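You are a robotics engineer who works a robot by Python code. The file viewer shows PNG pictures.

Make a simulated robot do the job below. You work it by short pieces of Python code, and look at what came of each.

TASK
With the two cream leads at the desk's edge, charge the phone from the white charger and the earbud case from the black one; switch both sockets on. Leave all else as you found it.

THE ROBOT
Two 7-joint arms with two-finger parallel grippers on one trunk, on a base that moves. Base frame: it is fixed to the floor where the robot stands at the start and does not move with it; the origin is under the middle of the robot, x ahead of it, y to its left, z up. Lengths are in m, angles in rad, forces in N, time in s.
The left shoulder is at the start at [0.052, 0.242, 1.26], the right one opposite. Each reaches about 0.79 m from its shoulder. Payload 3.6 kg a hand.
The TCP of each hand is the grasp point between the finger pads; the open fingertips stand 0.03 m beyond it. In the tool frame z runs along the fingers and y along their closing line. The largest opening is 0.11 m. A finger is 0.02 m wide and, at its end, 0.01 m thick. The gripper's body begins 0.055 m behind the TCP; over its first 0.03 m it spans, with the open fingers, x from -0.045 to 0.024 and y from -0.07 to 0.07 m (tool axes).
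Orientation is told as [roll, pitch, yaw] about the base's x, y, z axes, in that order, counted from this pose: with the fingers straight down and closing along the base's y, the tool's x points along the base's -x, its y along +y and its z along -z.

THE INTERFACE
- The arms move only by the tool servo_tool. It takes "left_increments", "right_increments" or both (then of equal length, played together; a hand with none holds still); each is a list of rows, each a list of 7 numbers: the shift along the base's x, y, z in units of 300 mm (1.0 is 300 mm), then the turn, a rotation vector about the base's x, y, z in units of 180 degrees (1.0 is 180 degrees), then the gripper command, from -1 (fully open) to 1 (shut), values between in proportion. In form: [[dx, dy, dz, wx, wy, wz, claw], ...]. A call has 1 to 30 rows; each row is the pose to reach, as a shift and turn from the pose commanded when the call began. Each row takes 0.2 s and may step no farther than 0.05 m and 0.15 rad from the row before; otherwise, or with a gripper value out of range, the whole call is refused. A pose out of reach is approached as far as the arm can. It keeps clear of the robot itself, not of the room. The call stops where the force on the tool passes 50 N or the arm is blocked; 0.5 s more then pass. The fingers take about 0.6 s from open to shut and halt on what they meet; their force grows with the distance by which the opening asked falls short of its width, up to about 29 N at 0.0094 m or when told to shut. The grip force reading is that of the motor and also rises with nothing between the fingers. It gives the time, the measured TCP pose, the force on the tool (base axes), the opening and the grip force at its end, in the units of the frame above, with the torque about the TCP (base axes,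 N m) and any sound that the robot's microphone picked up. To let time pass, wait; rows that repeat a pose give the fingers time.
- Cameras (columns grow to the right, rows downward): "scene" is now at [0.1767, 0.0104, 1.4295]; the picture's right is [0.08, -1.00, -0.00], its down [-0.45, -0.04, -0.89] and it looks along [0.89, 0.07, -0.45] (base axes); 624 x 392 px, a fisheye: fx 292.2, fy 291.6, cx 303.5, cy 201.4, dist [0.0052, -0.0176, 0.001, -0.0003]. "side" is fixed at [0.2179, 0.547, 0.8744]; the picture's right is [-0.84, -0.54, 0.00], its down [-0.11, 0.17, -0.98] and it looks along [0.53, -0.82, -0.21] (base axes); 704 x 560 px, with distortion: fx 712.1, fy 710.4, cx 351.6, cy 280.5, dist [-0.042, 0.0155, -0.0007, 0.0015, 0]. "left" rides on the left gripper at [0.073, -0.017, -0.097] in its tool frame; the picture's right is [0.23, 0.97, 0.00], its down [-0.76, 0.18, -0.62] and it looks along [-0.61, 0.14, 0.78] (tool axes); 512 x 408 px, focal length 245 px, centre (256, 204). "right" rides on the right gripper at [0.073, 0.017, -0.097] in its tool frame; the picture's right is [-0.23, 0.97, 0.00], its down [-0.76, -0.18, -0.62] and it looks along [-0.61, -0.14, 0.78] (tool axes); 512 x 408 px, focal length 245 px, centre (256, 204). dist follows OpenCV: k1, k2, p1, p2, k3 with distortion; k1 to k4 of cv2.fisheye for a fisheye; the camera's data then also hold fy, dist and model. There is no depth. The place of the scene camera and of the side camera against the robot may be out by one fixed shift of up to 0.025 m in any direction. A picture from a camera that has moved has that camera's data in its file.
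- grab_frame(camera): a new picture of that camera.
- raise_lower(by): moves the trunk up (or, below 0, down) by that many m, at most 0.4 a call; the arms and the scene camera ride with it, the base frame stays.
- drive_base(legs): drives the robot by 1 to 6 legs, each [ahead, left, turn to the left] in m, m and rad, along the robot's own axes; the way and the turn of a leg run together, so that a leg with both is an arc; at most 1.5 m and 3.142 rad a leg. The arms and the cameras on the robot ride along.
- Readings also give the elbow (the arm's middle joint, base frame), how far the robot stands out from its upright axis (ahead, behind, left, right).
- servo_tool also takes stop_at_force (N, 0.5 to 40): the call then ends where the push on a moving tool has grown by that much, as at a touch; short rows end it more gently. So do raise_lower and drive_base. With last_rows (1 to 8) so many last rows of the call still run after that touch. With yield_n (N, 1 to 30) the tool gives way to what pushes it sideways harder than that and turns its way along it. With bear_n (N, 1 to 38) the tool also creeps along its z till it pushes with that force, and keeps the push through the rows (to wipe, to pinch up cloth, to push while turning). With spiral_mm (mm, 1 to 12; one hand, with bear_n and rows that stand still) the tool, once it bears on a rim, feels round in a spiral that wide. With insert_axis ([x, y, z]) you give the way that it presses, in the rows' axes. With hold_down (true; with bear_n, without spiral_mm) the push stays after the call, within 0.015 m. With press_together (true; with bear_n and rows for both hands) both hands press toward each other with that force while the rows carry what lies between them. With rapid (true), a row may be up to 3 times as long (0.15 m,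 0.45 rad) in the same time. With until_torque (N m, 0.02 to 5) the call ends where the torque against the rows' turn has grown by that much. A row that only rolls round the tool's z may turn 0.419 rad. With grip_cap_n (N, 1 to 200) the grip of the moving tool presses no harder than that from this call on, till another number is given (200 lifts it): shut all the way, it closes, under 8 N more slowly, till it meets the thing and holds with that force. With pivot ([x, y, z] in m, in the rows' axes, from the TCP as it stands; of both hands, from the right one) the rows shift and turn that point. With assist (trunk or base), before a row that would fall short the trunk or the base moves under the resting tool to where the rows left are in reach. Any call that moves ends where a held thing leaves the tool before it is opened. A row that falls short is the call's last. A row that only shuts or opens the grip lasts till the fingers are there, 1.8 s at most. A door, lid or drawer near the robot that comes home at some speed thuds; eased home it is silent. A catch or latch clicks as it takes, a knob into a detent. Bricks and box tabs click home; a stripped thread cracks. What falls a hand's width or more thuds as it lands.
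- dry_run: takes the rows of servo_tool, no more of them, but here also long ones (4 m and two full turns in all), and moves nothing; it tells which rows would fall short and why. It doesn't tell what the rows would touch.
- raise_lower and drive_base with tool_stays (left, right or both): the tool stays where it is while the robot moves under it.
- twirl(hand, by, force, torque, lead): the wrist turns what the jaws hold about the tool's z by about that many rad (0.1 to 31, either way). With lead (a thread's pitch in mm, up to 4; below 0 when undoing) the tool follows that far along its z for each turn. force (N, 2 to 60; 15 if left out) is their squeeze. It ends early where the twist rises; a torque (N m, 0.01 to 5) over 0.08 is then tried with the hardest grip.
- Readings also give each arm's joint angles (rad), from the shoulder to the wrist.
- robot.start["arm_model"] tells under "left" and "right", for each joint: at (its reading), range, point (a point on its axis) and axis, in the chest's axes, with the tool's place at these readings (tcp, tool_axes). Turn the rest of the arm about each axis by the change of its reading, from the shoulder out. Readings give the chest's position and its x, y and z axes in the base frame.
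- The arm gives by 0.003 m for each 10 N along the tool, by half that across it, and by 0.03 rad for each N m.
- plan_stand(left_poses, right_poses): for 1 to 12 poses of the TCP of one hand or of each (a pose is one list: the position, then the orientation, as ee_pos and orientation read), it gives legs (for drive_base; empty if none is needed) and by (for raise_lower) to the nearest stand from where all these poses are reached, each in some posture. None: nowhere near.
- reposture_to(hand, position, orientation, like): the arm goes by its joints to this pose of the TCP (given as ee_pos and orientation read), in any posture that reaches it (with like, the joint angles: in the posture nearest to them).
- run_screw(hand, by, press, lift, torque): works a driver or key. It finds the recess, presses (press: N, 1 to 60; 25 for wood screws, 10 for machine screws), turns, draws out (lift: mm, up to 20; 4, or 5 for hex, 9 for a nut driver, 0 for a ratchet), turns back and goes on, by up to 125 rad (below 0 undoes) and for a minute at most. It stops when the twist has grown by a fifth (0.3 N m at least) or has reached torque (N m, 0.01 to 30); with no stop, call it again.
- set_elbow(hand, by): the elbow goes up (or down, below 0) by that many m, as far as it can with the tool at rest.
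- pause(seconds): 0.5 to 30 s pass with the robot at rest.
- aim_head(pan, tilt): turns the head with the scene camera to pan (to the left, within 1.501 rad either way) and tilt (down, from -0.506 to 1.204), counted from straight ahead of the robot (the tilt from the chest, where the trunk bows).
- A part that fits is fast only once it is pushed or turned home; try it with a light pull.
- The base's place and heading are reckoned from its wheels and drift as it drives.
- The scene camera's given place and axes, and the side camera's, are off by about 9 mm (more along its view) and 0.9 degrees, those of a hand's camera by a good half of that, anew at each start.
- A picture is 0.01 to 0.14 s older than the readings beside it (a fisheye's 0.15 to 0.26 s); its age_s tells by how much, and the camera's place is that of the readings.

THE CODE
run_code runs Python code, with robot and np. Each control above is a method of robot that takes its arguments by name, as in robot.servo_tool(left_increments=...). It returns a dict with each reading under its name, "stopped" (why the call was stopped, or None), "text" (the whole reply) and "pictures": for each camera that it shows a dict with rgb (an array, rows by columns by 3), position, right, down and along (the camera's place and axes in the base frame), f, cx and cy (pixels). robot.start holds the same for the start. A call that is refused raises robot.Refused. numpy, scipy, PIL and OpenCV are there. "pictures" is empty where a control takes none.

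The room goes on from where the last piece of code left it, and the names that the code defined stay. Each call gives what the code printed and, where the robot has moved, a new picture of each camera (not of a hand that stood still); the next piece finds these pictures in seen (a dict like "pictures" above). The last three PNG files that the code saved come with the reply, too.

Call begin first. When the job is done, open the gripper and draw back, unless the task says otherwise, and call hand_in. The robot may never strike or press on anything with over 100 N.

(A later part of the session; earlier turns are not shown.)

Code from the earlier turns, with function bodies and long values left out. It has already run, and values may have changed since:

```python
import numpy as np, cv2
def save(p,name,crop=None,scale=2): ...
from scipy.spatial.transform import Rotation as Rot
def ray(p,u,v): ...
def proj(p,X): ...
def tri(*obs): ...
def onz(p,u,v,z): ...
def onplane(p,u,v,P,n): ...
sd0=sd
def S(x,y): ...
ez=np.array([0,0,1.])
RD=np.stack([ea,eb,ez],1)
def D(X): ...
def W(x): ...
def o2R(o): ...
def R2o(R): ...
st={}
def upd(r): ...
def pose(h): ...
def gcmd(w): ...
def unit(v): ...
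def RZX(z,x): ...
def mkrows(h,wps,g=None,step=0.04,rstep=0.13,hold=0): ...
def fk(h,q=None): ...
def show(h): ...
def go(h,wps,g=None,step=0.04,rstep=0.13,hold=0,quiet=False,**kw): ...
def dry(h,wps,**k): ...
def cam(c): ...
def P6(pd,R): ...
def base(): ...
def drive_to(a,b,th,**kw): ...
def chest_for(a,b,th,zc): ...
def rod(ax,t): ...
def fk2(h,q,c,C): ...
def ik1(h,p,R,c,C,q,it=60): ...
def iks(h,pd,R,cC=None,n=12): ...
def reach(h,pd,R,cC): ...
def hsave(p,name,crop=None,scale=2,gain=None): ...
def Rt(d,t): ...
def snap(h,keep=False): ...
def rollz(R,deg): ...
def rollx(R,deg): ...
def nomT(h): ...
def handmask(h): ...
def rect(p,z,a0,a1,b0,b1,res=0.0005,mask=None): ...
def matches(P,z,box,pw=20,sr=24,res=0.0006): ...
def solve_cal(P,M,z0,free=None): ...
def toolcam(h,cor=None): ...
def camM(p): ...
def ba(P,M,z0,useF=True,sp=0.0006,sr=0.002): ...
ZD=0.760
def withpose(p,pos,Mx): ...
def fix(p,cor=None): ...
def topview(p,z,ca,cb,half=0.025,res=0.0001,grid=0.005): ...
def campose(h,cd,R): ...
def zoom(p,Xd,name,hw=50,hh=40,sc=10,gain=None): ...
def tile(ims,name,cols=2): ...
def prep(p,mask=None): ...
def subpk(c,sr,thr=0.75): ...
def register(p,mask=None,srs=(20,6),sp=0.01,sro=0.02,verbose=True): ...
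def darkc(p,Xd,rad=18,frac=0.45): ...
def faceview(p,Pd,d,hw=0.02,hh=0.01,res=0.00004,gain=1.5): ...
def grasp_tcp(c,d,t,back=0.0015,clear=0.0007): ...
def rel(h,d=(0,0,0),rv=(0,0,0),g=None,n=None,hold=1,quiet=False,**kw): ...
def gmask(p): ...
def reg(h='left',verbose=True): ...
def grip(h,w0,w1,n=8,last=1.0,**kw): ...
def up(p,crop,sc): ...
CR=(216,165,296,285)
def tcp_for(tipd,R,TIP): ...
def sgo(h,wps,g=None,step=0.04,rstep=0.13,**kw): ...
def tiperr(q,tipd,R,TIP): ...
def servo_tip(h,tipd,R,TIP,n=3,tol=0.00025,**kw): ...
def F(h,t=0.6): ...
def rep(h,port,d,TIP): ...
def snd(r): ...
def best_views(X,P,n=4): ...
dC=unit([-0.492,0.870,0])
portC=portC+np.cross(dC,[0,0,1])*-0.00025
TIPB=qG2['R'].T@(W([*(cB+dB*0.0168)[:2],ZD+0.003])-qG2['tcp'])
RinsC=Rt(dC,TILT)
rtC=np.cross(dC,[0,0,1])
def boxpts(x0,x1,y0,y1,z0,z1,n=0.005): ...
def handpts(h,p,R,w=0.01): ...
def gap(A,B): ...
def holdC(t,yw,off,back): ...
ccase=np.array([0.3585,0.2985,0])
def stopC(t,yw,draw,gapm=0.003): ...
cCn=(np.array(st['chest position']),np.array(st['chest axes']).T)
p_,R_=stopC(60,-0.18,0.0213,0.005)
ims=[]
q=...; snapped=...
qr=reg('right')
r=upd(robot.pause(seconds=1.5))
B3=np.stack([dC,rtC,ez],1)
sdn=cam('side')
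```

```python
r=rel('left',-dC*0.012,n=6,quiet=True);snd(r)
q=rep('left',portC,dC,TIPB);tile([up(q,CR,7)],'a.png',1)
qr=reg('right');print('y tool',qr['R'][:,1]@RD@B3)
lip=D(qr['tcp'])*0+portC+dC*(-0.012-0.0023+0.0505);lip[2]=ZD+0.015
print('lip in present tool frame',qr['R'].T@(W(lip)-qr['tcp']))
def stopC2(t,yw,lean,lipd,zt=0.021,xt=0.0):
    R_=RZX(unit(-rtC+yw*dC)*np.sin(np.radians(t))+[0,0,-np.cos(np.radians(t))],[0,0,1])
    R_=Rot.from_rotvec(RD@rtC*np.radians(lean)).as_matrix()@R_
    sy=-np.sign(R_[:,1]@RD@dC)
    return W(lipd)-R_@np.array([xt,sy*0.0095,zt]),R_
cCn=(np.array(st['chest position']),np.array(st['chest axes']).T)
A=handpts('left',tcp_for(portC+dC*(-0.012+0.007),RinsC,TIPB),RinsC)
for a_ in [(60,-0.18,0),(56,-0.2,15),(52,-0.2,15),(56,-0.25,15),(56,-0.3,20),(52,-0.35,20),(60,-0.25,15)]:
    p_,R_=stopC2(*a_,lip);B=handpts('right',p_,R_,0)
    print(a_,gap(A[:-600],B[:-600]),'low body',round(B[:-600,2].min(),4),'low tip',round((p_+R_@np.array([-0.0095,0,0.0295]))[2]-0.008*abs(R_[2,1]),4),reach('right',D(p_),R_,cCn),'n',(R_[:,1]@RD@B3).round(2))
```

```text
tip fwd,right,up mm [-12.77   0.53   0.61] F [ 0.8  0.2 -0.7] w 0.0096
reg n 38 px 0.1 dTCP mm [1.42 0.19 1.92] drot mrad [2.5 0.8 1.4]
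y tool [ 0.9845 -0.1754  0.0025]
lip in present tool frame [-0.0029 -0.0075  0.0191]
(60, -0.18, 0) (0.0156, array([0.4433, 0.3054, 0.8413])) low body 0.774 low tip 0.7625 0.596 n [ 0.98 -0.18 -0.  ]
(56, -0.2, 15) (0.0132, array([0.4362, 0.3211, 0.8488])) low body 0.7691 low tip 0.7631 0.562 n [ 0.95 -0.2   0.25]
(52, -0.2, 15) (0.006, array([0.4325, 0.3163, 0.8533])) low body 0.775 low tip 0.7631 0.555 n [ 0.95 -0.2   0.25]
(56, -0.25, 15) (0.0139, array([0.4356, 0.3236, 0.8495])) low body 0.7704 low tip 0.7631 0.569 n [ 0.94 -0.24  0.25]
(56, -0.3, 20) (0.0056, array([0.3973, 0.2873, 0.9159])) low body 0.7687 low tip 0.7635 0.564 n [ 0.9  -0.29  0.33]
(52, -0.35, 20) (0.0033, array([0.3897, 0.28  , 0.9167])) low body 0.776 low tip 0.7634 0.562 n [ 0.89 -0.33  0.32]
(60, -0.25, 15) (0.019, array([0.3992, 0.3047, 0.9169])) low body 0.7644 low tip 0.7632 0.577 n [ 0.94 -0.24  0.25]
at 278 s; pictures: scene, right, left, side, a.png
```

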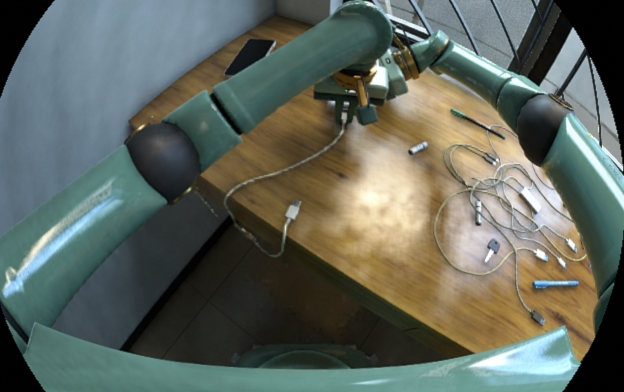

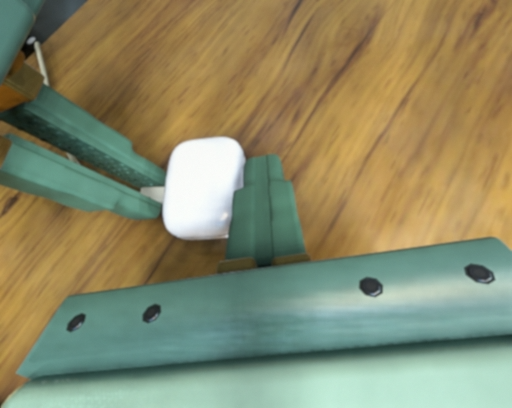

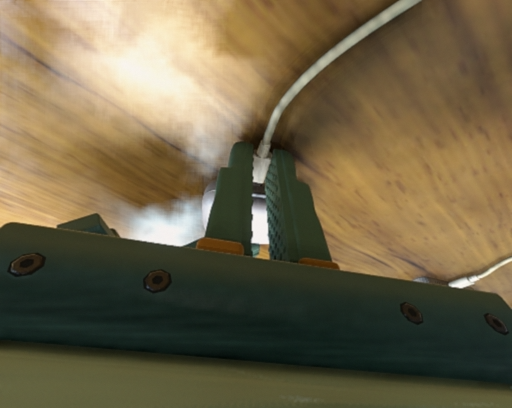

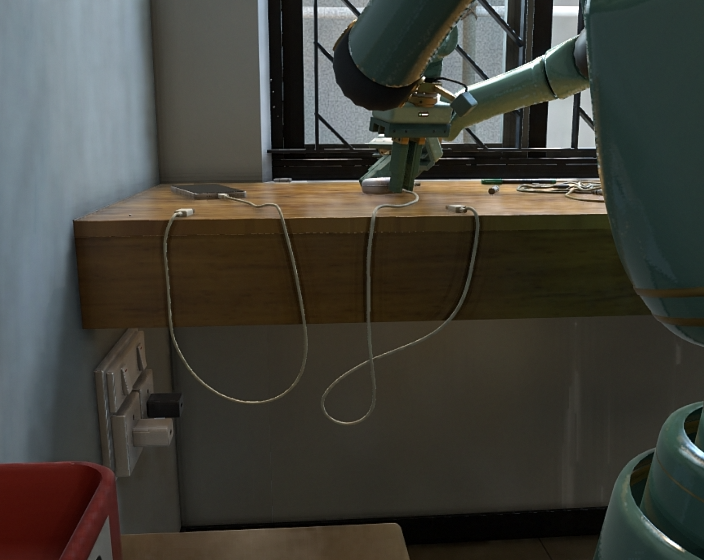

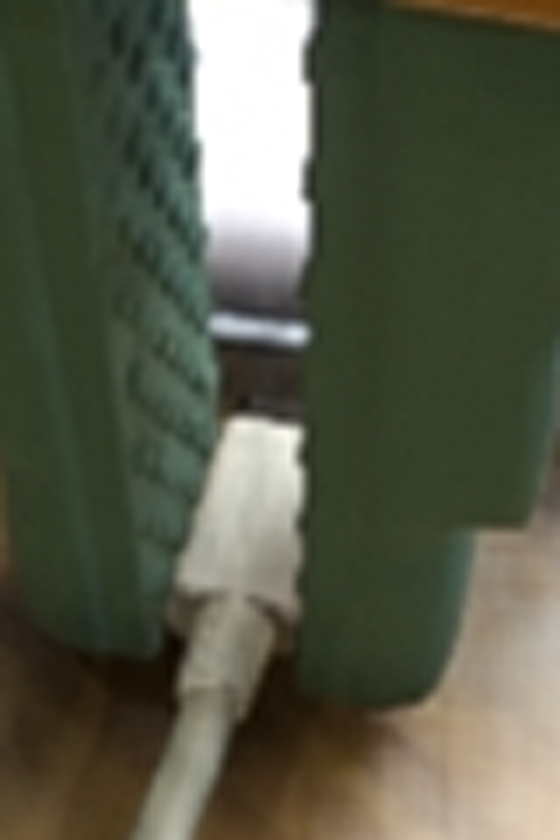

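```python
p_,R_=stopC2(55,-0.22,15,lip+dC*0.004)
rel('right',dC*0.008+[0,0,0.008],n=2,quiet=True)
sgo('right',[(p_+RD@(dC*0.004+[0,0,0.008]),R_)],hold=2,rstep=0.06)
qr=reg('right');rel('right',(p_+[0,0,0.001]-qr['tcp'])@RD,n=6,stop_at_force=3)
qr=reg('right');print((qr['tcp']-p_)@RD*1000)
save(qr,'b.png',(150,130,310,250),6)
```

```text
right D [0.358  0.3328 0.7997] z [-0.6846 -0.4091 -0.6033] x [-0.3291 -0.5651  0.7565] w 0.0001 gf 22.8 F [0.5621 0.578  0.    ] elbow [0.7231 0.2521 0.984 ] wrist [0.4882 0.4084 0.9145] q [1.541, 0.45, -1.515, 0.895, -1.115, 1.182, -2.073]
reg n 32 px 0.07 dTCP mm [ 0.68 -0.43  0.84] drot mrad [4.  0.8 1.5]
right D [0.3606 0.3288 0.7892] z [-0.6849 -0.4096 -0.6026] x [-0.3287 -0.5645  0.7572] w 0.0001 gf 22.7 F [ 0.257  -0.8209 -0.2   ] elbow [0.7224 0.2497 0.9791] wrist [0.49   0.4046 0.904 ] q [1.52, 0.454, -1.513, 0.906, -1.115, 1.162, -2.077]
reg n 28 px 0.1 dTCP mm [ 0.6  -0.22  1.08] drot mrad [ 4.4  3.2 -0.5]
[0.7818 0.7422 0.8745]
at 282 s; pictures: scene, right, side, b.png
```

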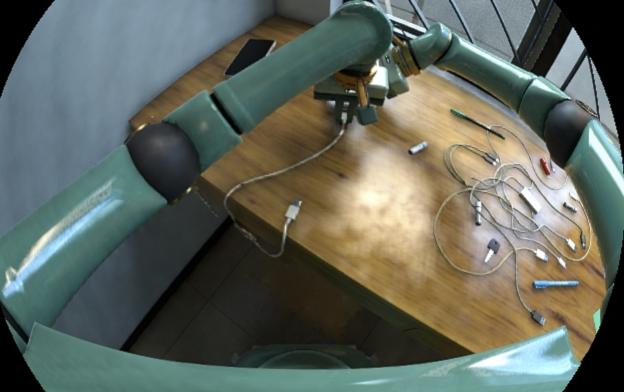

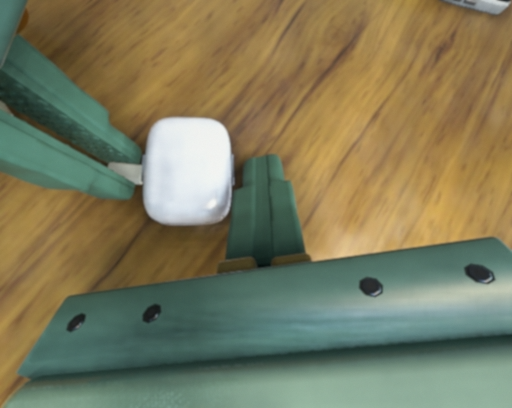

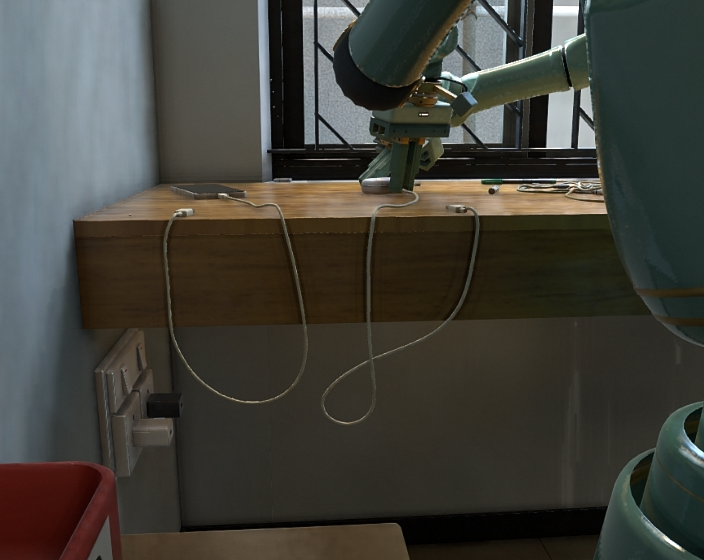

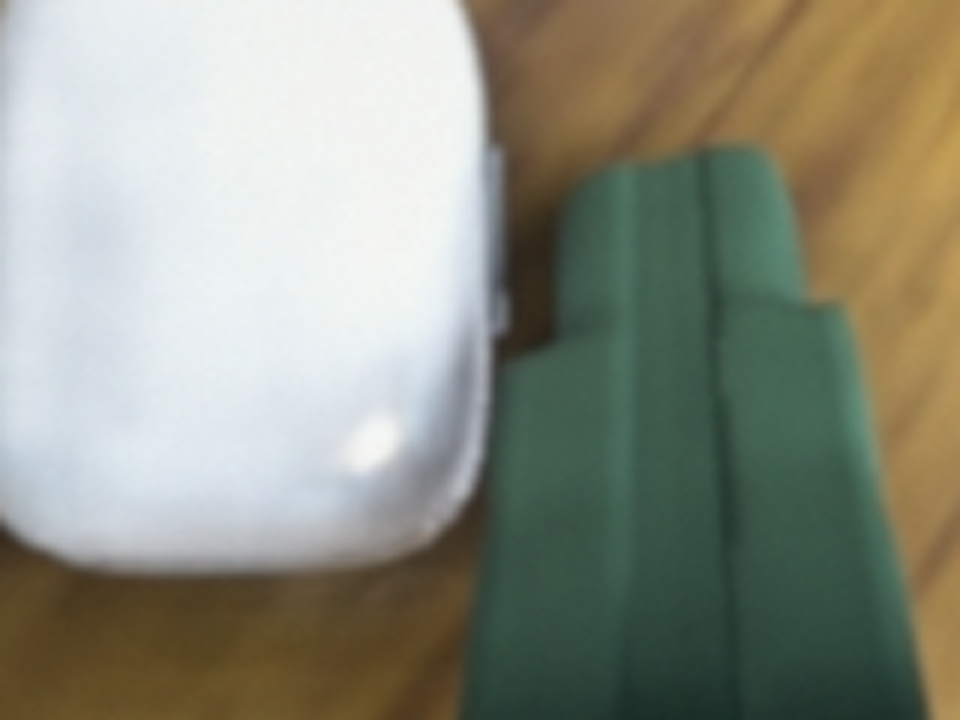

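```python
rel('right',rtC*0.003-[0,0,0.0005],quiet=True)
rel('left',dC*0.004,n=2,quiet=True)
ims=[];snapped=False
for i in range(16):
    r=rel('left',dC*0.0015,n=2,quiet=True);snd(r);snapped|=('heard' in r)
    q=rep('left',portC,dC,TIPB);fr=np.array(st['right_wrist_force'])@RD;print('   R',round(fr@dC,1),round(fr@rtC,1),round(fr[2],1))
    ims.append(up(q,(236,200,276,240),6))
    if np.array(st['left_wrist_force'])@RD@dC<-(14 if snapped else 16): break
tile(ims,'a.png',4)
qr=reg('right');save(qr,'b.png',(150,100,310,230),6)
```

```text
tip fwd,right,up mm [-7.41 -0.65  0.12] F [-0.1  0.3 -0.6] w 0.0096
   R 0.1 0.4 0.2
tip fwd,right,up mm [-6.16 -0.79  0.21] F [-1.8 -0.6 -1.1] w 0.0096
   R 1.4 -0.2 1.3
tip fwd,right,up mm [-4.93 -0.86 -0.33] F [-3.7 -1.3 -1.4] w 0.0096
   R 3.7 0.2 0.5
tip fwd,right,up mm [-3.67  0.22 -0.2 ] F [-6.6  0.3 -2.6] w 0.0096
   R 6.4 0.1 1.2
tip fwd,right,up mm [-2.92  0.32 -0.38] F [-6.8  0.1 -2.7] w 0.0096
   R 6.3 -0.9 2.5
tip fwd,right,up mm [-1.79  0.2  -0.58] F [-8.7  0.4  0.1] w 0.0096
   R 7.5 -0.2 2.6
tip fwd,right,up mm [-0.68  0.44 -0.81] F [-9.8  0.3 -1.6] w 0.0096
   R 9.8 -0.7 3.2
tip fwd,right,up mm [ 0.37  1.4  -0.42] F [-12.    0.3  -1.8] w 0.0096
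   R 11.2 -1.4 4.2
tip fwd,right,up mm [ 0.99  1.7  -0.85] F [-12.7   1.6  -2.4] w 0.0096
   R 10.6 -1.8 3.7
tip fwd,right,up mm [ 1.76  1.57 -0.51] F [-15.1   2.   -0.7] w 0.0096
   R 13.5 -2.5 5.0
tip fwd,right,up mm [ 3.2   1.88 -0.65] F [-18.5   1.4   0.3] w 0.0096
   R 18.0 -0.4 5.5
reg n 28 px 0.11 dTCP mm [ 1.33 -0.3   1.42] drot mrad [5.9 1.1 1.6]
at 298 s; pictures: scene, right, left, side, a.png, b.png
```

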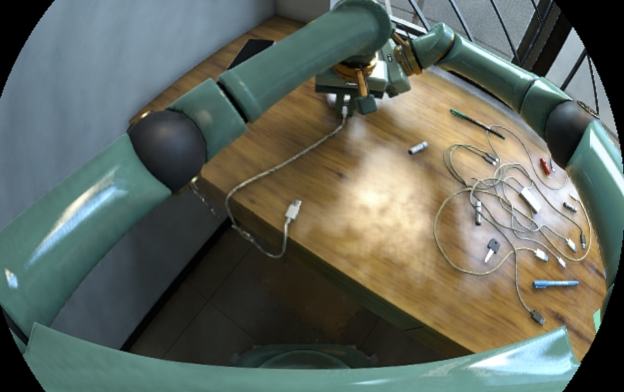

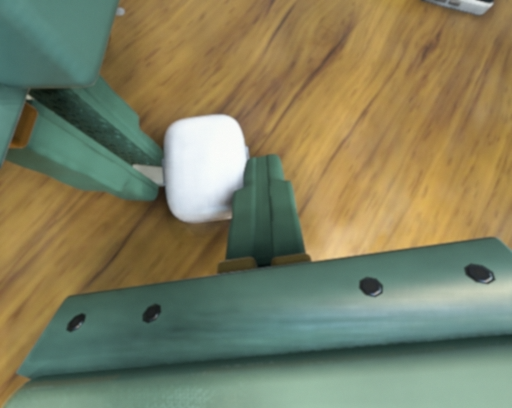

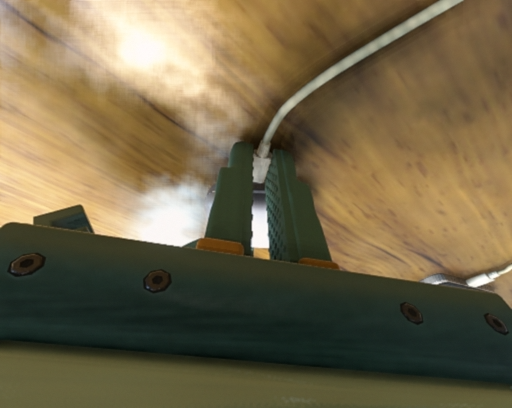

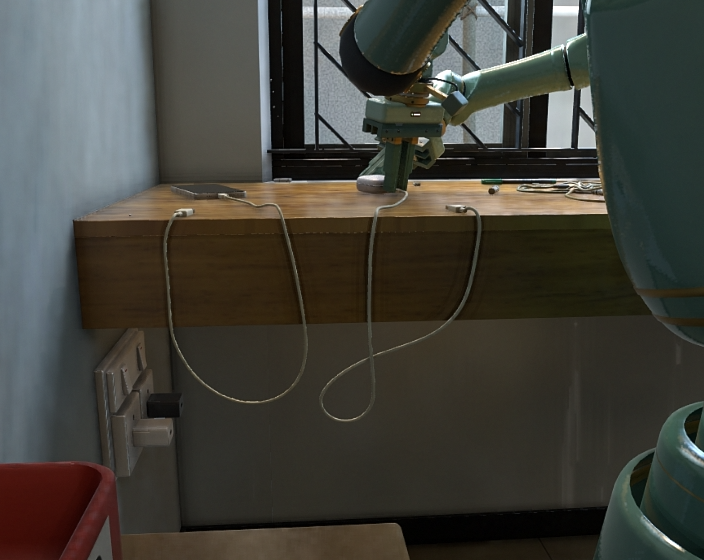

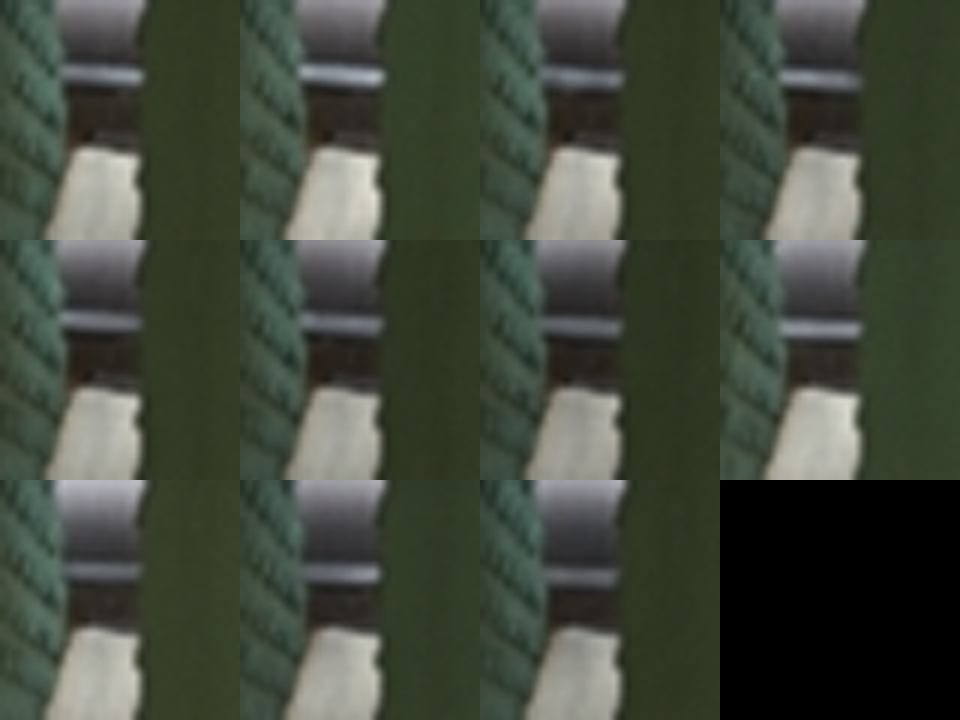

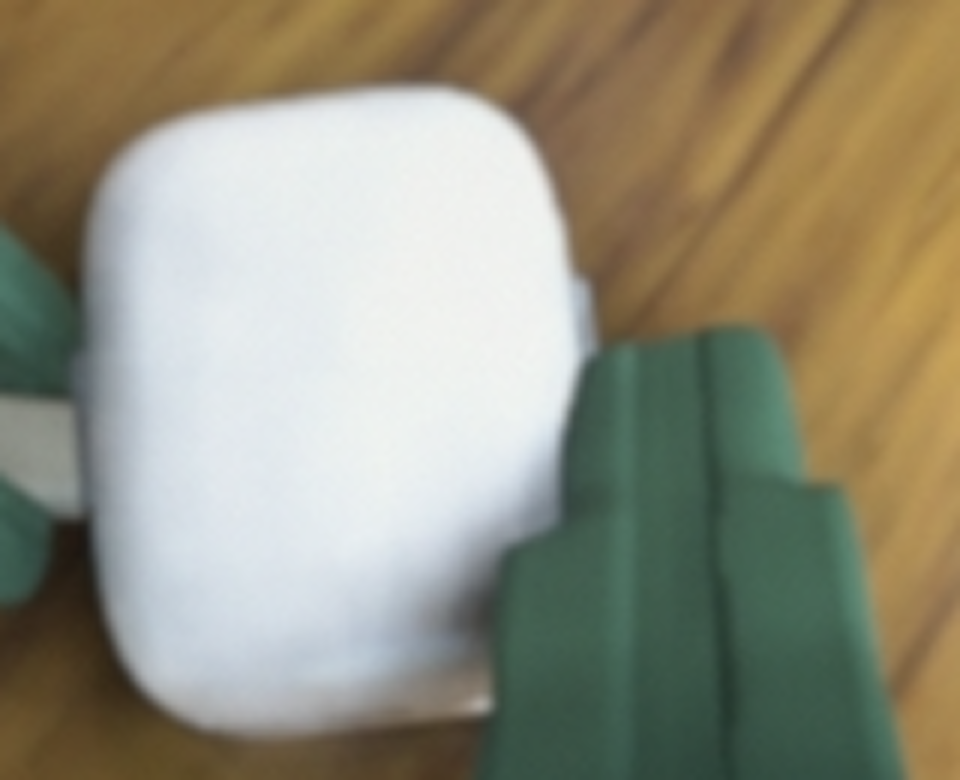

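```python
r=rel('left',-dC*0.014,n=7,quiet=True);snd(r)
q=rep('left',portC,dC,TIPB)
rel('right',dC*0.01+[0,0,0.03],n=3,quiet=True)
q=rep('left',portC,dC,TIPB)
qr=reg('right')
tile([up(q,CR,7),topview(qr,ZD+0.015,0.365,0.285,half=0.06,res=0.00014)],'a.png')
cCn=(np.array(st['chest position']),np.array(st['chest axes']).T)
for t in (5,10,15):
    Rc=RZX(-dC*np.sin(np.radians(t))+[0,0,-np.cos(np.radians(t))],dC);pc=W([*(ccase-dC*0.008)[:2],ZD+0.004])-0.0295*Rc[:,2]
    print(t,reach('right',D(pc),Rc,cCn))
    for q_,e,w,m,k in iks('right',D(pc),Rc,n=4): print('  ',q_.round(2),e,round(m,2))
    for tl in (35,40):
        Rl=Rt(dC,tl);pl=W(portC-dC*(0.008+0.010)+[0,0,0.0])-0.0295*Rl[:,2]
        print('   gap',tl,gap(handpts('left',pl,Rl)[:-600],handpts('right',pc,Rc)[:-600]))
```

```text
tip fwd,right,up mm [-6.46 -0.24  1.6 ] F [-0.3  0.1 -1. ] w 0.0096
tip fwd,right,up mm [-6.35 -0.36  1.67] F [-0.2 -0.  -0.1] w 0.0096
reg n 32 px 0.09 dTCP mm [ 1.24 -0.37  1.29] drot mrad [ 2.5  1.7 -0. ]
5 0.57
   [ 1.94  0.05 -2.22  0.86 -1.4   1.46  0.33] [0.6062 0.2083 1.0815] 0.35
   [ 1.64  0.13 -1.46  0.86 -2.32  1.89  0.22] [0.626  0.2154 1.009 ] 0.53
   gap 35 (0.0093, array([0.4283, 0.2868, 0.8621]))
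   gap 40 (0.017, array([0.3763, 0.2884, 0.7697]))
10 0.588
   [ 1.88 -0.02 -2.23  0.65 -1.37  1.63  0.14] [0.5891 0.1948 1.0632] 0.33
   [ 1.37 -0.35  0.23  0.65  1.88  2.45 -0.68] [0.5517 0.1239 0.9599] 0.05
   gap 35 (0.0168, array([0.3669, 0.2837, 0.7705]))
   gap 40 (0.0174, array([0.3486, 0.2734, 0.7705]))
15 0.606
   gap 35 (0.017, array([0.349 , 0.2727, 0.7661]))
   gap 40 (0.0177, array([0.349 , 0.2727, 0.7661]))
at 303 s; pictures: scene, right, left, side, a.png
```

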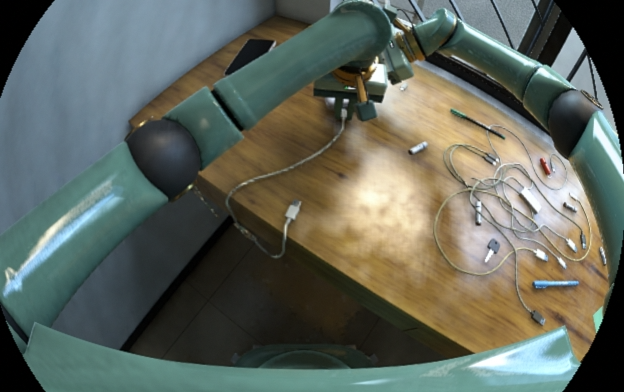

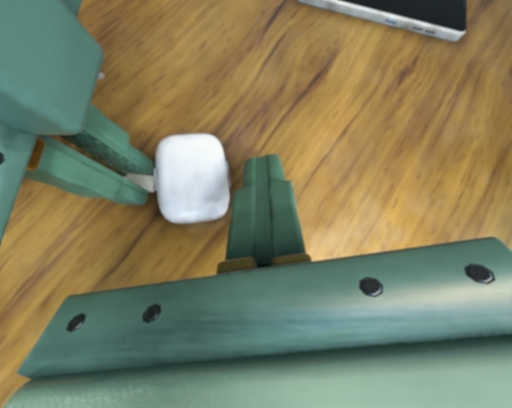

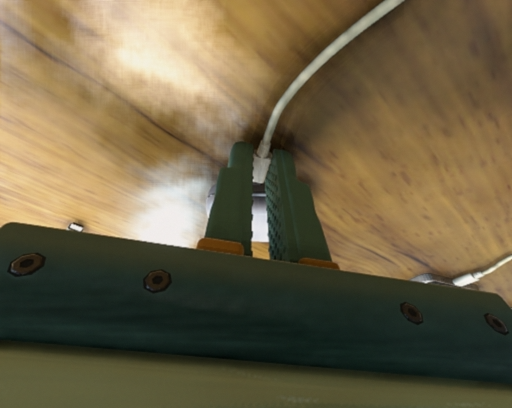

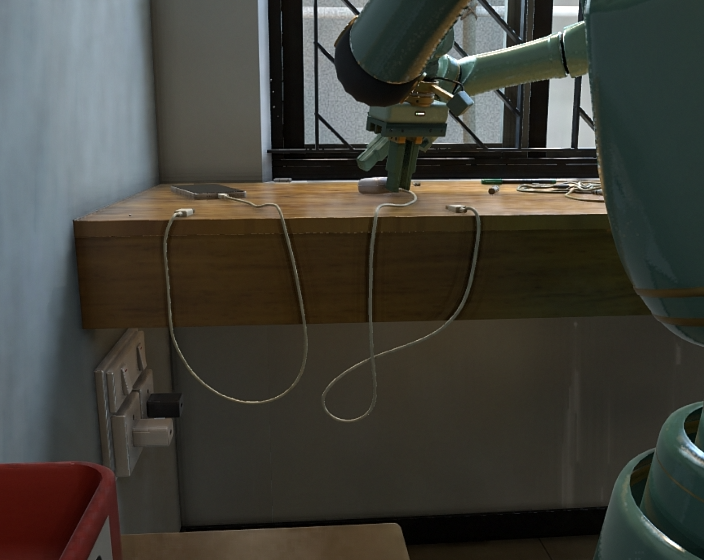

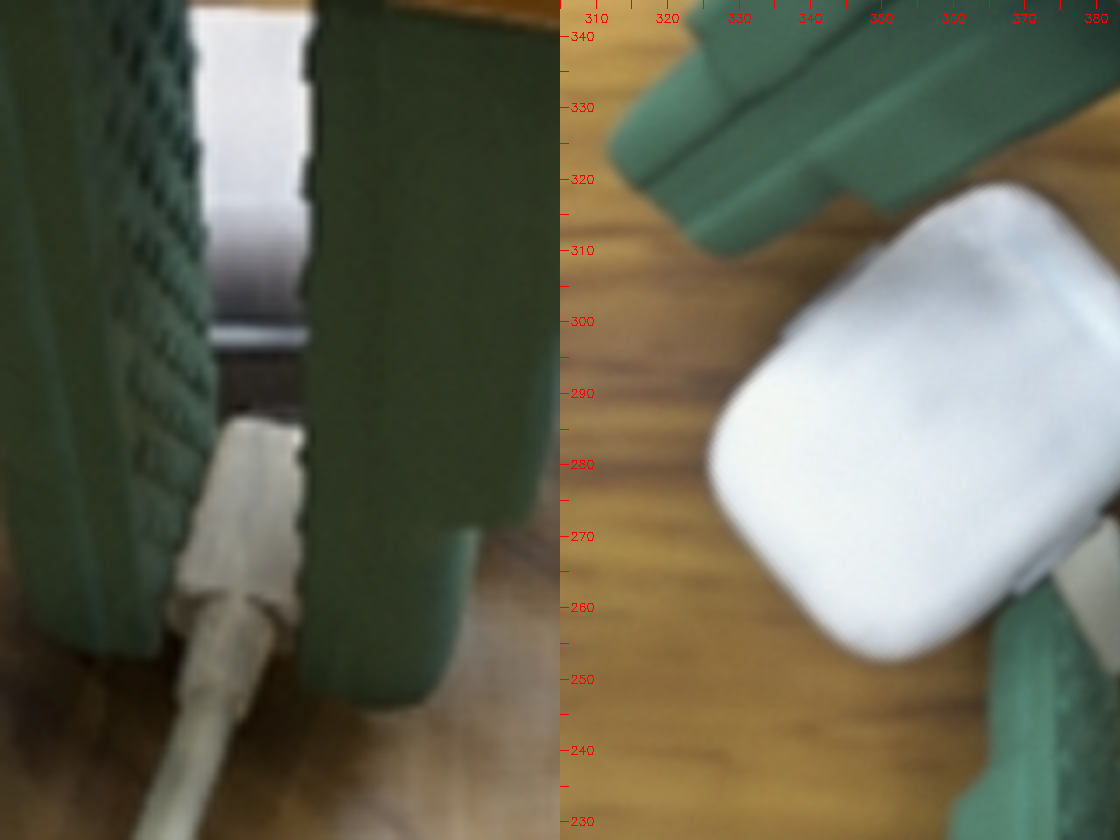

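```python
rel('right',rtC*0.06+dC*0.01+[0,0,0.04],quiet=True)
r=rel('left',[0,0,-0.0018],quiet=True);q=rep('left',portC,dC,TIPB)
grip('left',0.009,0.036,n=5,last=None)
q0=reg()
rel('left',-dC*0.008+[0,0,0.035],n=4,quiet=True,g=gcmd(0.05))
q1=reg()
R=Rt([-0.55,0.83],42);sgo('left',[(campose('left',portC-dC*0.11+[0,0,0.085],R),R)],g=-1,hold=2)
q2=reg()
tile([up(q0,(206,170,306,270),5),up(q1,(206,220,306,320),5),topview(q0,ZD+0.009,0.378,0.262),topview(q1,ZD+0.009,0.378,0.262)],'a.png')
zoom(q2,portC-dC*0.015,'b.png',hw=60,hh=50,sc=8,gain=1.4)
```

```text
tip fwd,right,up mm [-6.03 -0.26 -0.48] F [0.8 0.8 0.2] w 0.0096
left D [0.3867 0.2502 0.7939] z [-0.1122  0.185  -0.9763] x [ 0.4789 -0.8508 -0.2163] w 0.036 gf 0.1 F [ 0.2199 -0.0408 -0.2   ] elbow [ 0.3216 -0.0564  0.9246] wrist [0.4087 0.2133 0.9799] q [1.286, -0.209, -0.977, 1.091, 1.274, -2.108, 1.587]
reg n 18 px 0.16 dTCP mm [-0.59 -0.14  0.01] drot mrad [0.9 1.8 2.8]
reg n 36 px 0.08 dTCP mm [-0.02  0.28 -0.81] drot mrad [-1.5 -0.7  2. ]
left D [0.3553 0.2623 0.8252] z [-0.3726  0.5557 -0.7432] x [ 0.412  -0.6185 -0.6691] w 0.1099 gf 0.0 F [-0.3776  0.6614 -0.3   ] elbow [ 0.2768 -0.0852  0.9043] wrist [0.4249 0.1551 0.9671] q [1.246, -0.033, -1.154, 1.445, 0.826, -1.894, 1.731]
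reg n 36 px 0.09 dTCP mm [-0.06 -0.13  0.43] drot mrad [-0.9 -2.3  2.3]
at 309 s; pictures: scene, right, left, side, a.png, b.png
```

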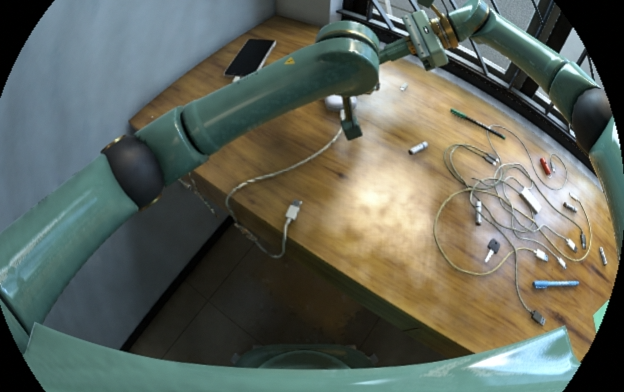

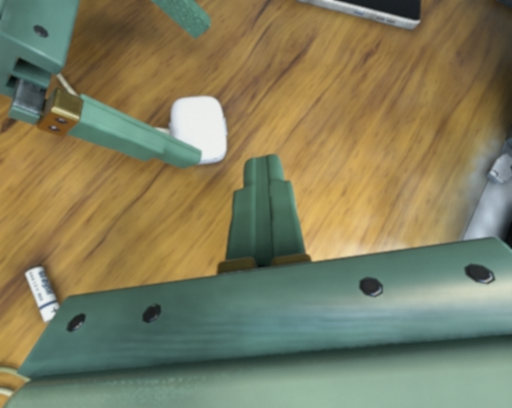

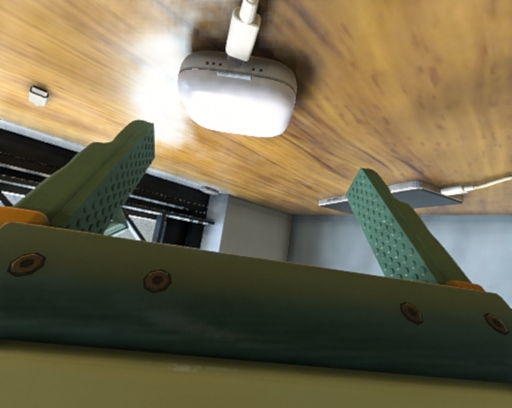

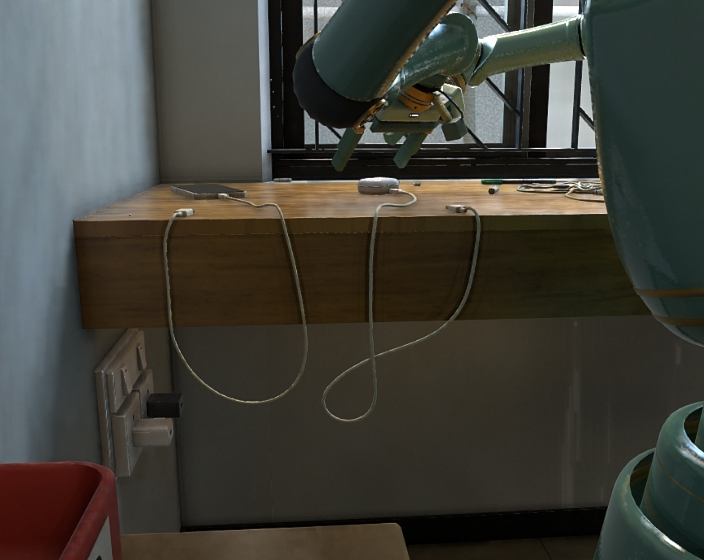

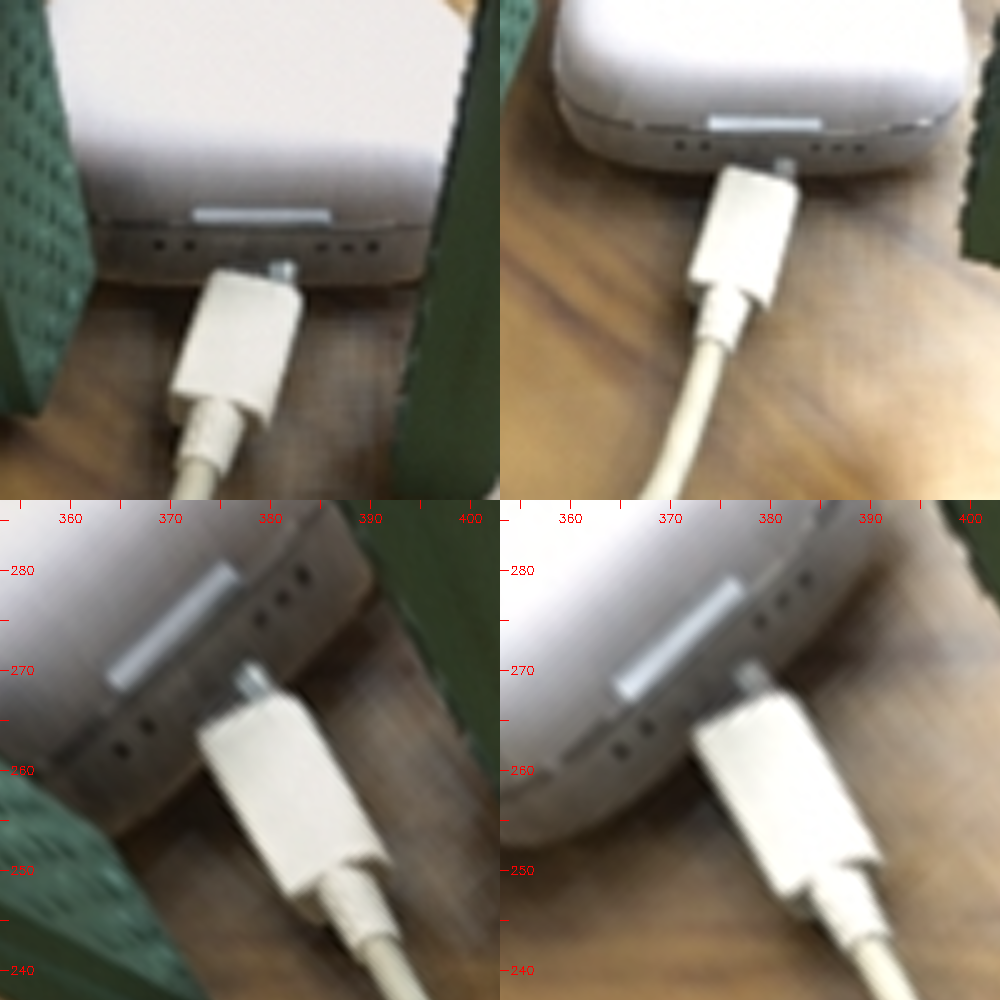

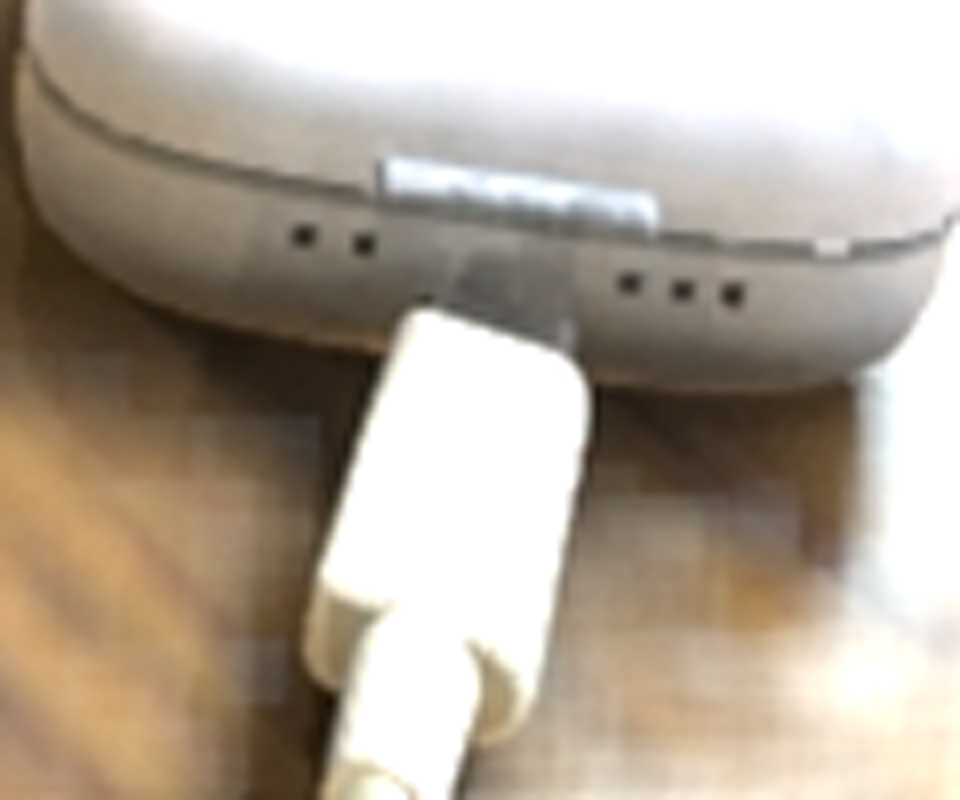

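```python
sgo('left',[(W([0.37,0.17,0.86]),Rt(dC,38))],quiet=True)
d42=np.array([-np.sin(np.radians(42.5)),np.cos(np.radians(42.5)),0]);c42=np.array([0.3578,0.2867,0])
def caseGrip(c,d,t=8,h=0.004):
    Rc=RZX(-d*np.sin(np.radians(t))+[0,0,-np.cos(np.radians(t))],d);return W([c[0],c[1],ZD+h])-0.0295*Rc[:,2],Rc
pc,Rc=caseGrip(c42,d42)
sgo('right',[(W([0.42,0.33,0.87]),RZX([-0.3,-0.2,-1],[-1,0,0])),(pc+[0,0,0.06],Rc)],g=gcmd(0.09),hold=2)
qr=reg('right')
tile([topview(qr,ZD+0.015,0.358,0.285,half=0.06,res=0.00014)],'a.png',1)
```

```text
right D [0.3557 0.2906 0.8544] z [ 0.0946 -0.104  -0.9901] x [-0.6713  0.7277 -0.1405] w 0.0902 gf 0.1 F [0.0213 0.3599 0.1   ] elbow [0.6008 0.202  1.1031] wrist [0.3377 0.3086 1.0438] q [2.004, 0.024, -2.131, 0.792, -1.506, 1.721, -0.014]
reg n 36 px 0.16 dTCP mm [-0.26  0.53  1.51] drot mrad [1.8 0.1 1.9]
at 314 s; pictures: scene, right, left, side, a.png
```

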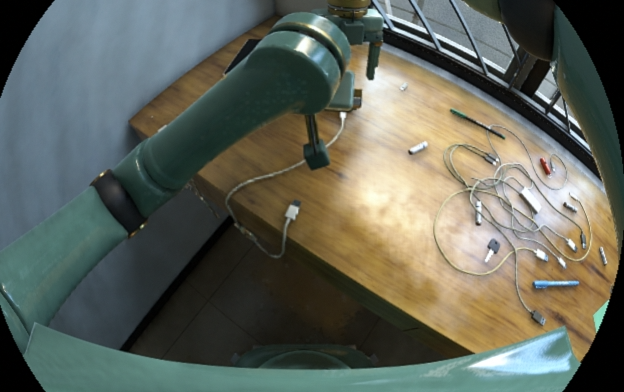

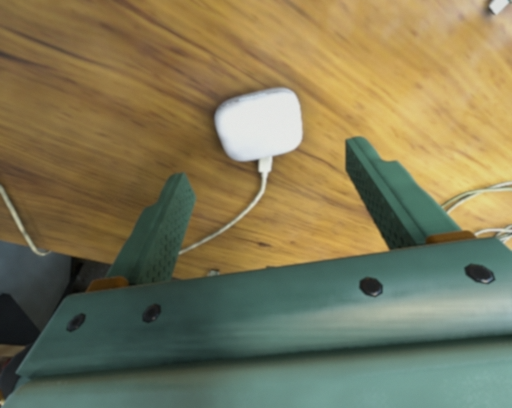

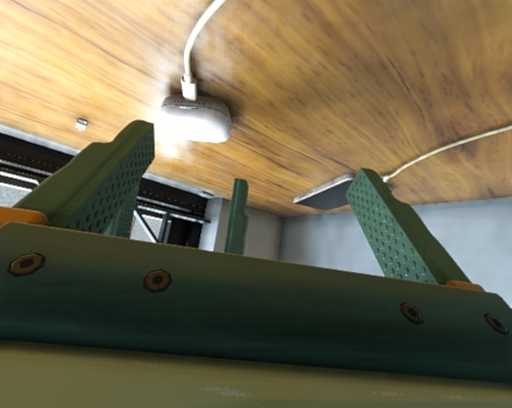

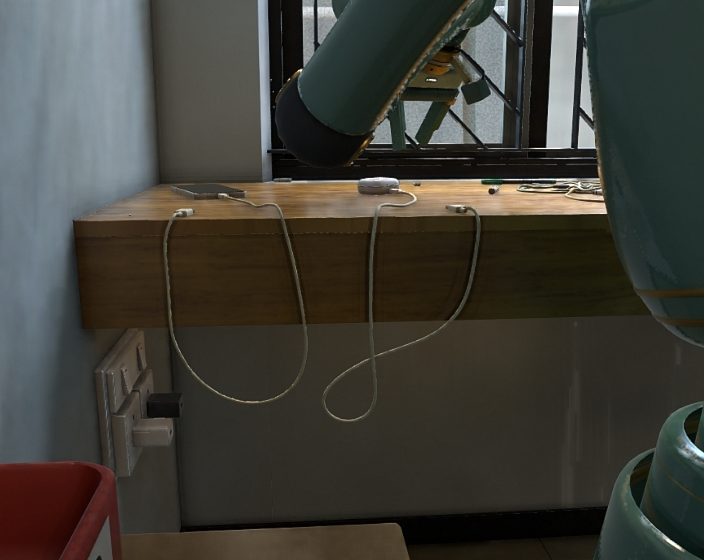

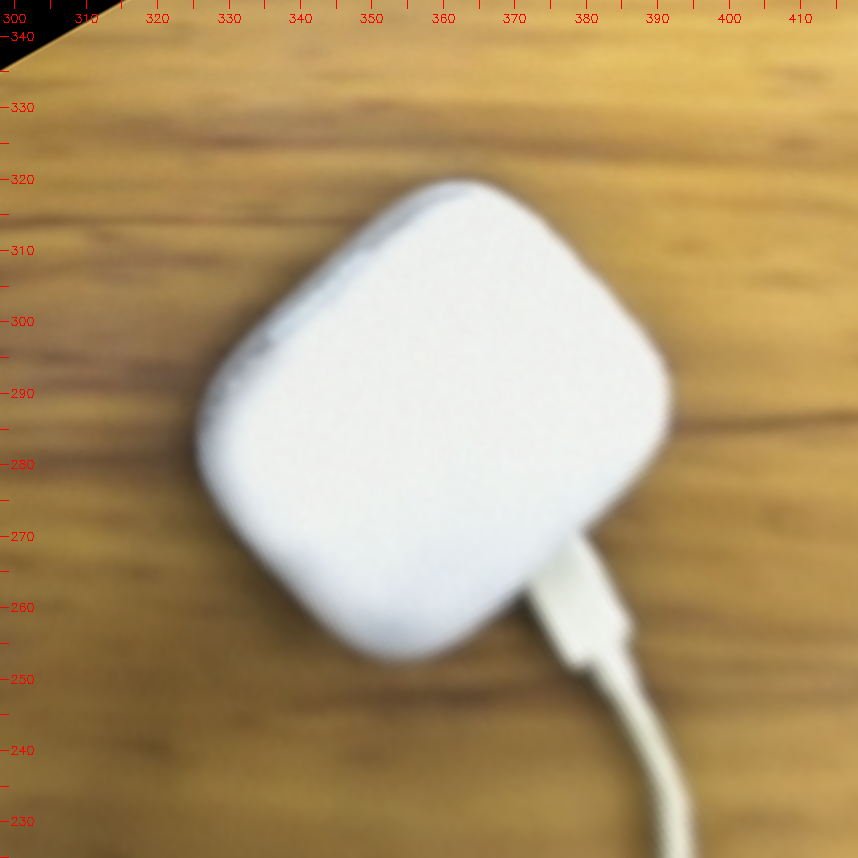

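```python
c42=np.array([0.3582,0.2866,0]);pc,Rc=caseGrip(c42,d42,h=0.0035)
rel('right',(pc+[0,0,0.015]-qr['tcp'])@RD,n=4,quiet=True)
qr=reg('right');rel('right',(pc-qr['tcp'])@RD,n=5,stop_at_force=3)
qr=reg('right');print((qr['tcp']-pc)@RD*1000)
grip('right',0.08,0.052,n=8)
qr=reg('right');print((qr['tcp']-pc)@RD*1000)
save(qr,'b.png',(150,100,380,260),4)
```

```text
reg n 23 px 0.2 dTCP mm [-1.75  0.87  0.88] drot mrad [-0.4  0.3  3.3]
right D [0.3563 0.2874 0.7913] z [ 0.0953 -0.1033 -0.9901] x [-0.6713  0.7277 -0.1405] w 0.0901 gf 0.1 F [ 0.9574 -0.7235  0.6   ] elbow [0.5953 0.2019 1.0648] wrist [0.3387 0.3059 0.9794] q [1.876, 0.005, -2.133, 0.745, -1.524, 1.614, 0.023]
reg n 16 px 0.13 dTCP mm [-0.13 -0.05  0.7 ] drot mrad [2.5 6.5 0.8]
[ 0.5021 -0.8142 -0.33  ]
right D [0.3563 0.2881 0.7906] z [ 0.0971 -0.1057 -0.9896] x [-0.6696  0.7288 -0.1435] w 0.0595 gf 28.2 F [-0.6188  0.3422 -0.3   ] elbow [0.5924 0.1987 1.0637] wrist [0.3374 0.3065 0.9797] q [1.874, -0.002, -2.135, 0.73, -1.522, 1.625, 0.012]
reg n 19 px 0.15 dTCP mm [-0.84  0.88  2.2 ] drot mrad [ 0.9 -1.1  1.4]
[-0.3047 -0.0013  0.1559]
at 320 s; pictures: scene, right, side, b.png
```

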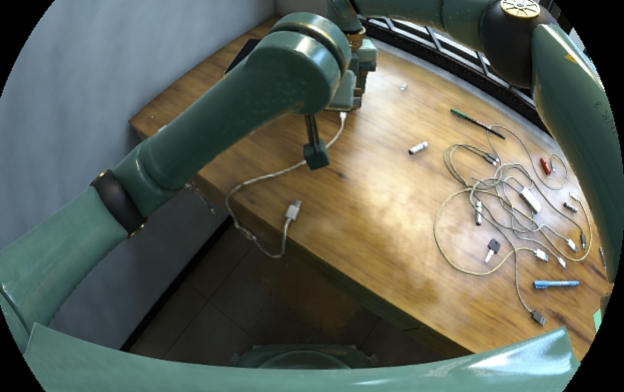

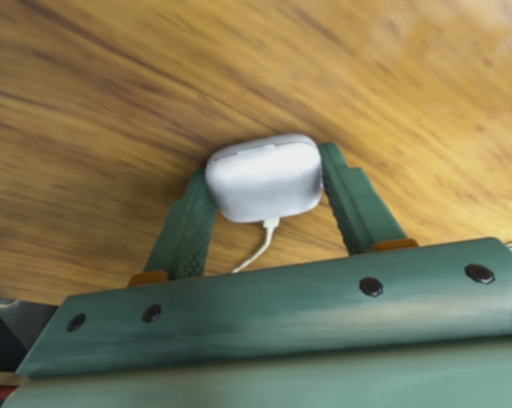

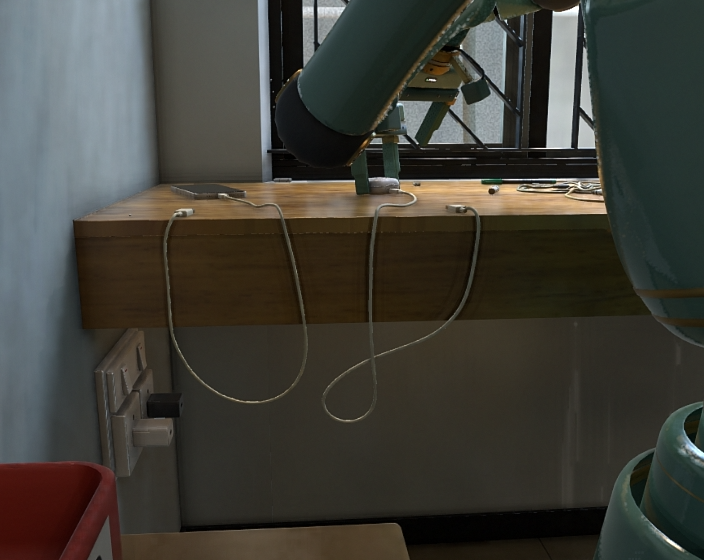

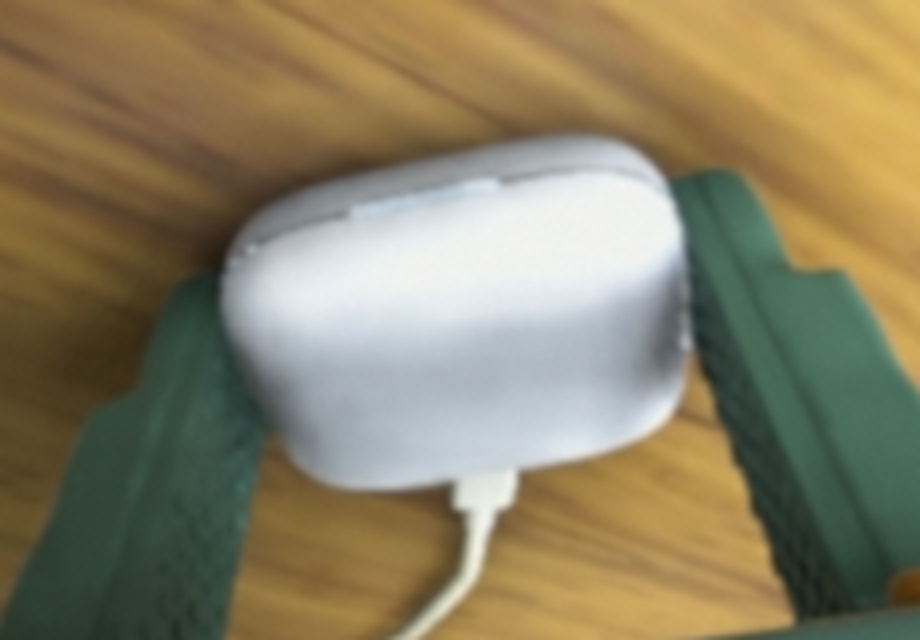

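```python
cnew=ccase-dC*0.004
pc2,Rc2=caseGrip(cnew,dC,h=0.0035)
rel('right',(pc2-pc)@RD,Rot.from_matrix(Rc2@Rc.T).as_rotvec()@RD,n=8,hold=2)
qr=reg('right');print((qr['tcp']-pc2)@RD*1000,Rot.from_matrix(Rc2@qr['R'].T).as_rotvec()@RD)
TL=38;Rl=Rt(dC,TL)
def tcp38(front,d):
    "fingertip's front corner 2.5 mm behind the plug body's front, low corner 1.2 mm over the desk"
    R=Rt(d,TL);low=np.array([*(front-d*(0.0025+0.019*np.cos(np.radians(TL))))[:2],ZD+0.0022])
    return W(low)-R@np.array([0.0095,0,0.0295]),R
front0=portC-dC*(0.004+0.0035)
pl,Rl=tcp38(front0,dC)
sgo('left',[(pl+RD@(-dC*0.03+[0,0,0.03]),Rl)],g=gcmd(0.04),hold=2,step=0.02)
q1=reg()
sgo('left',[(pl+RD@(-dC*0.008+[0,0,0.016]),Rl)],hold=2,step=0.01)
q2=reg()
tile([topview(q1,ZD+0.0093,0.378,0.262),topview(q2,ZD+0.0093,0.378,0.262),topview(qr,ZD+0.0093,0.378,0.262),up(q2,(206,200,306,300),5)],'a.png')
```

```text
right D [0.3594 0.2969 0.7919] z [ 0.0714 -0.1256 -0.9895] x [-0.4892  0.8601 -0.1445] w 0.0595 gf 28.0 F [-0.0426 -0.7199 -0.2   ] elbow [0.5965 0.2027 1.0596] wrist [0.3465 0.3197 0.9803] q [1.868, 0.024, -2.121, 0.719, -1.51, 1.614, 0.206]
reg n 22 px 0.18 dTCP mm [0.24 1.12 0.93] drot mrad [ 1.9 -3.2  4.6]
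[0.9334 0.5554 0.1275] [ 0.0028  0.0058 -0.0071]
left D [0.4051 0.2218 0.8214] z [-0.3016  0.5374 -0.7875] x [ 0.3877 -0.6855 -0.6163] w 0.0407 gf 0.0 F [ 0.1011  0.2996 -0.3   ] elbow [ 0.2915 -0.0971  0.8836] wrist [0.4624 0.1181 0.9717] q [1.159, -0.047, -1.157, 1.623, 0.932, -2.093, 1.82]
reg n 40 px 0.12 dTCP mm [-0.   -0.13  0.31] drot mrad [-5.2 -3.1  1.2]
left D [0.3931 0.2406 0.8071] z [-0.3028  0.5367 -0.7875] x [ 0.387  -0.6859 -0.6163] w 0.0407 gf 0.1 F [0.1206 0.1596 0.8   ] elbow [ 0.2877 -0.0926  0.8904] wrist [0.4502 0.1362 0.9567] q [1.185, -0.045, -1.176, 1.522, 0.88, -1.953, 1.742]
reg n 21 px 0.07 dTCP mm [ 0.01 -0.9   0.53] drot mrad [-0.5 -3.4 -0. ]
at 324 s; pictures: scene, right, left, side, a.png
```

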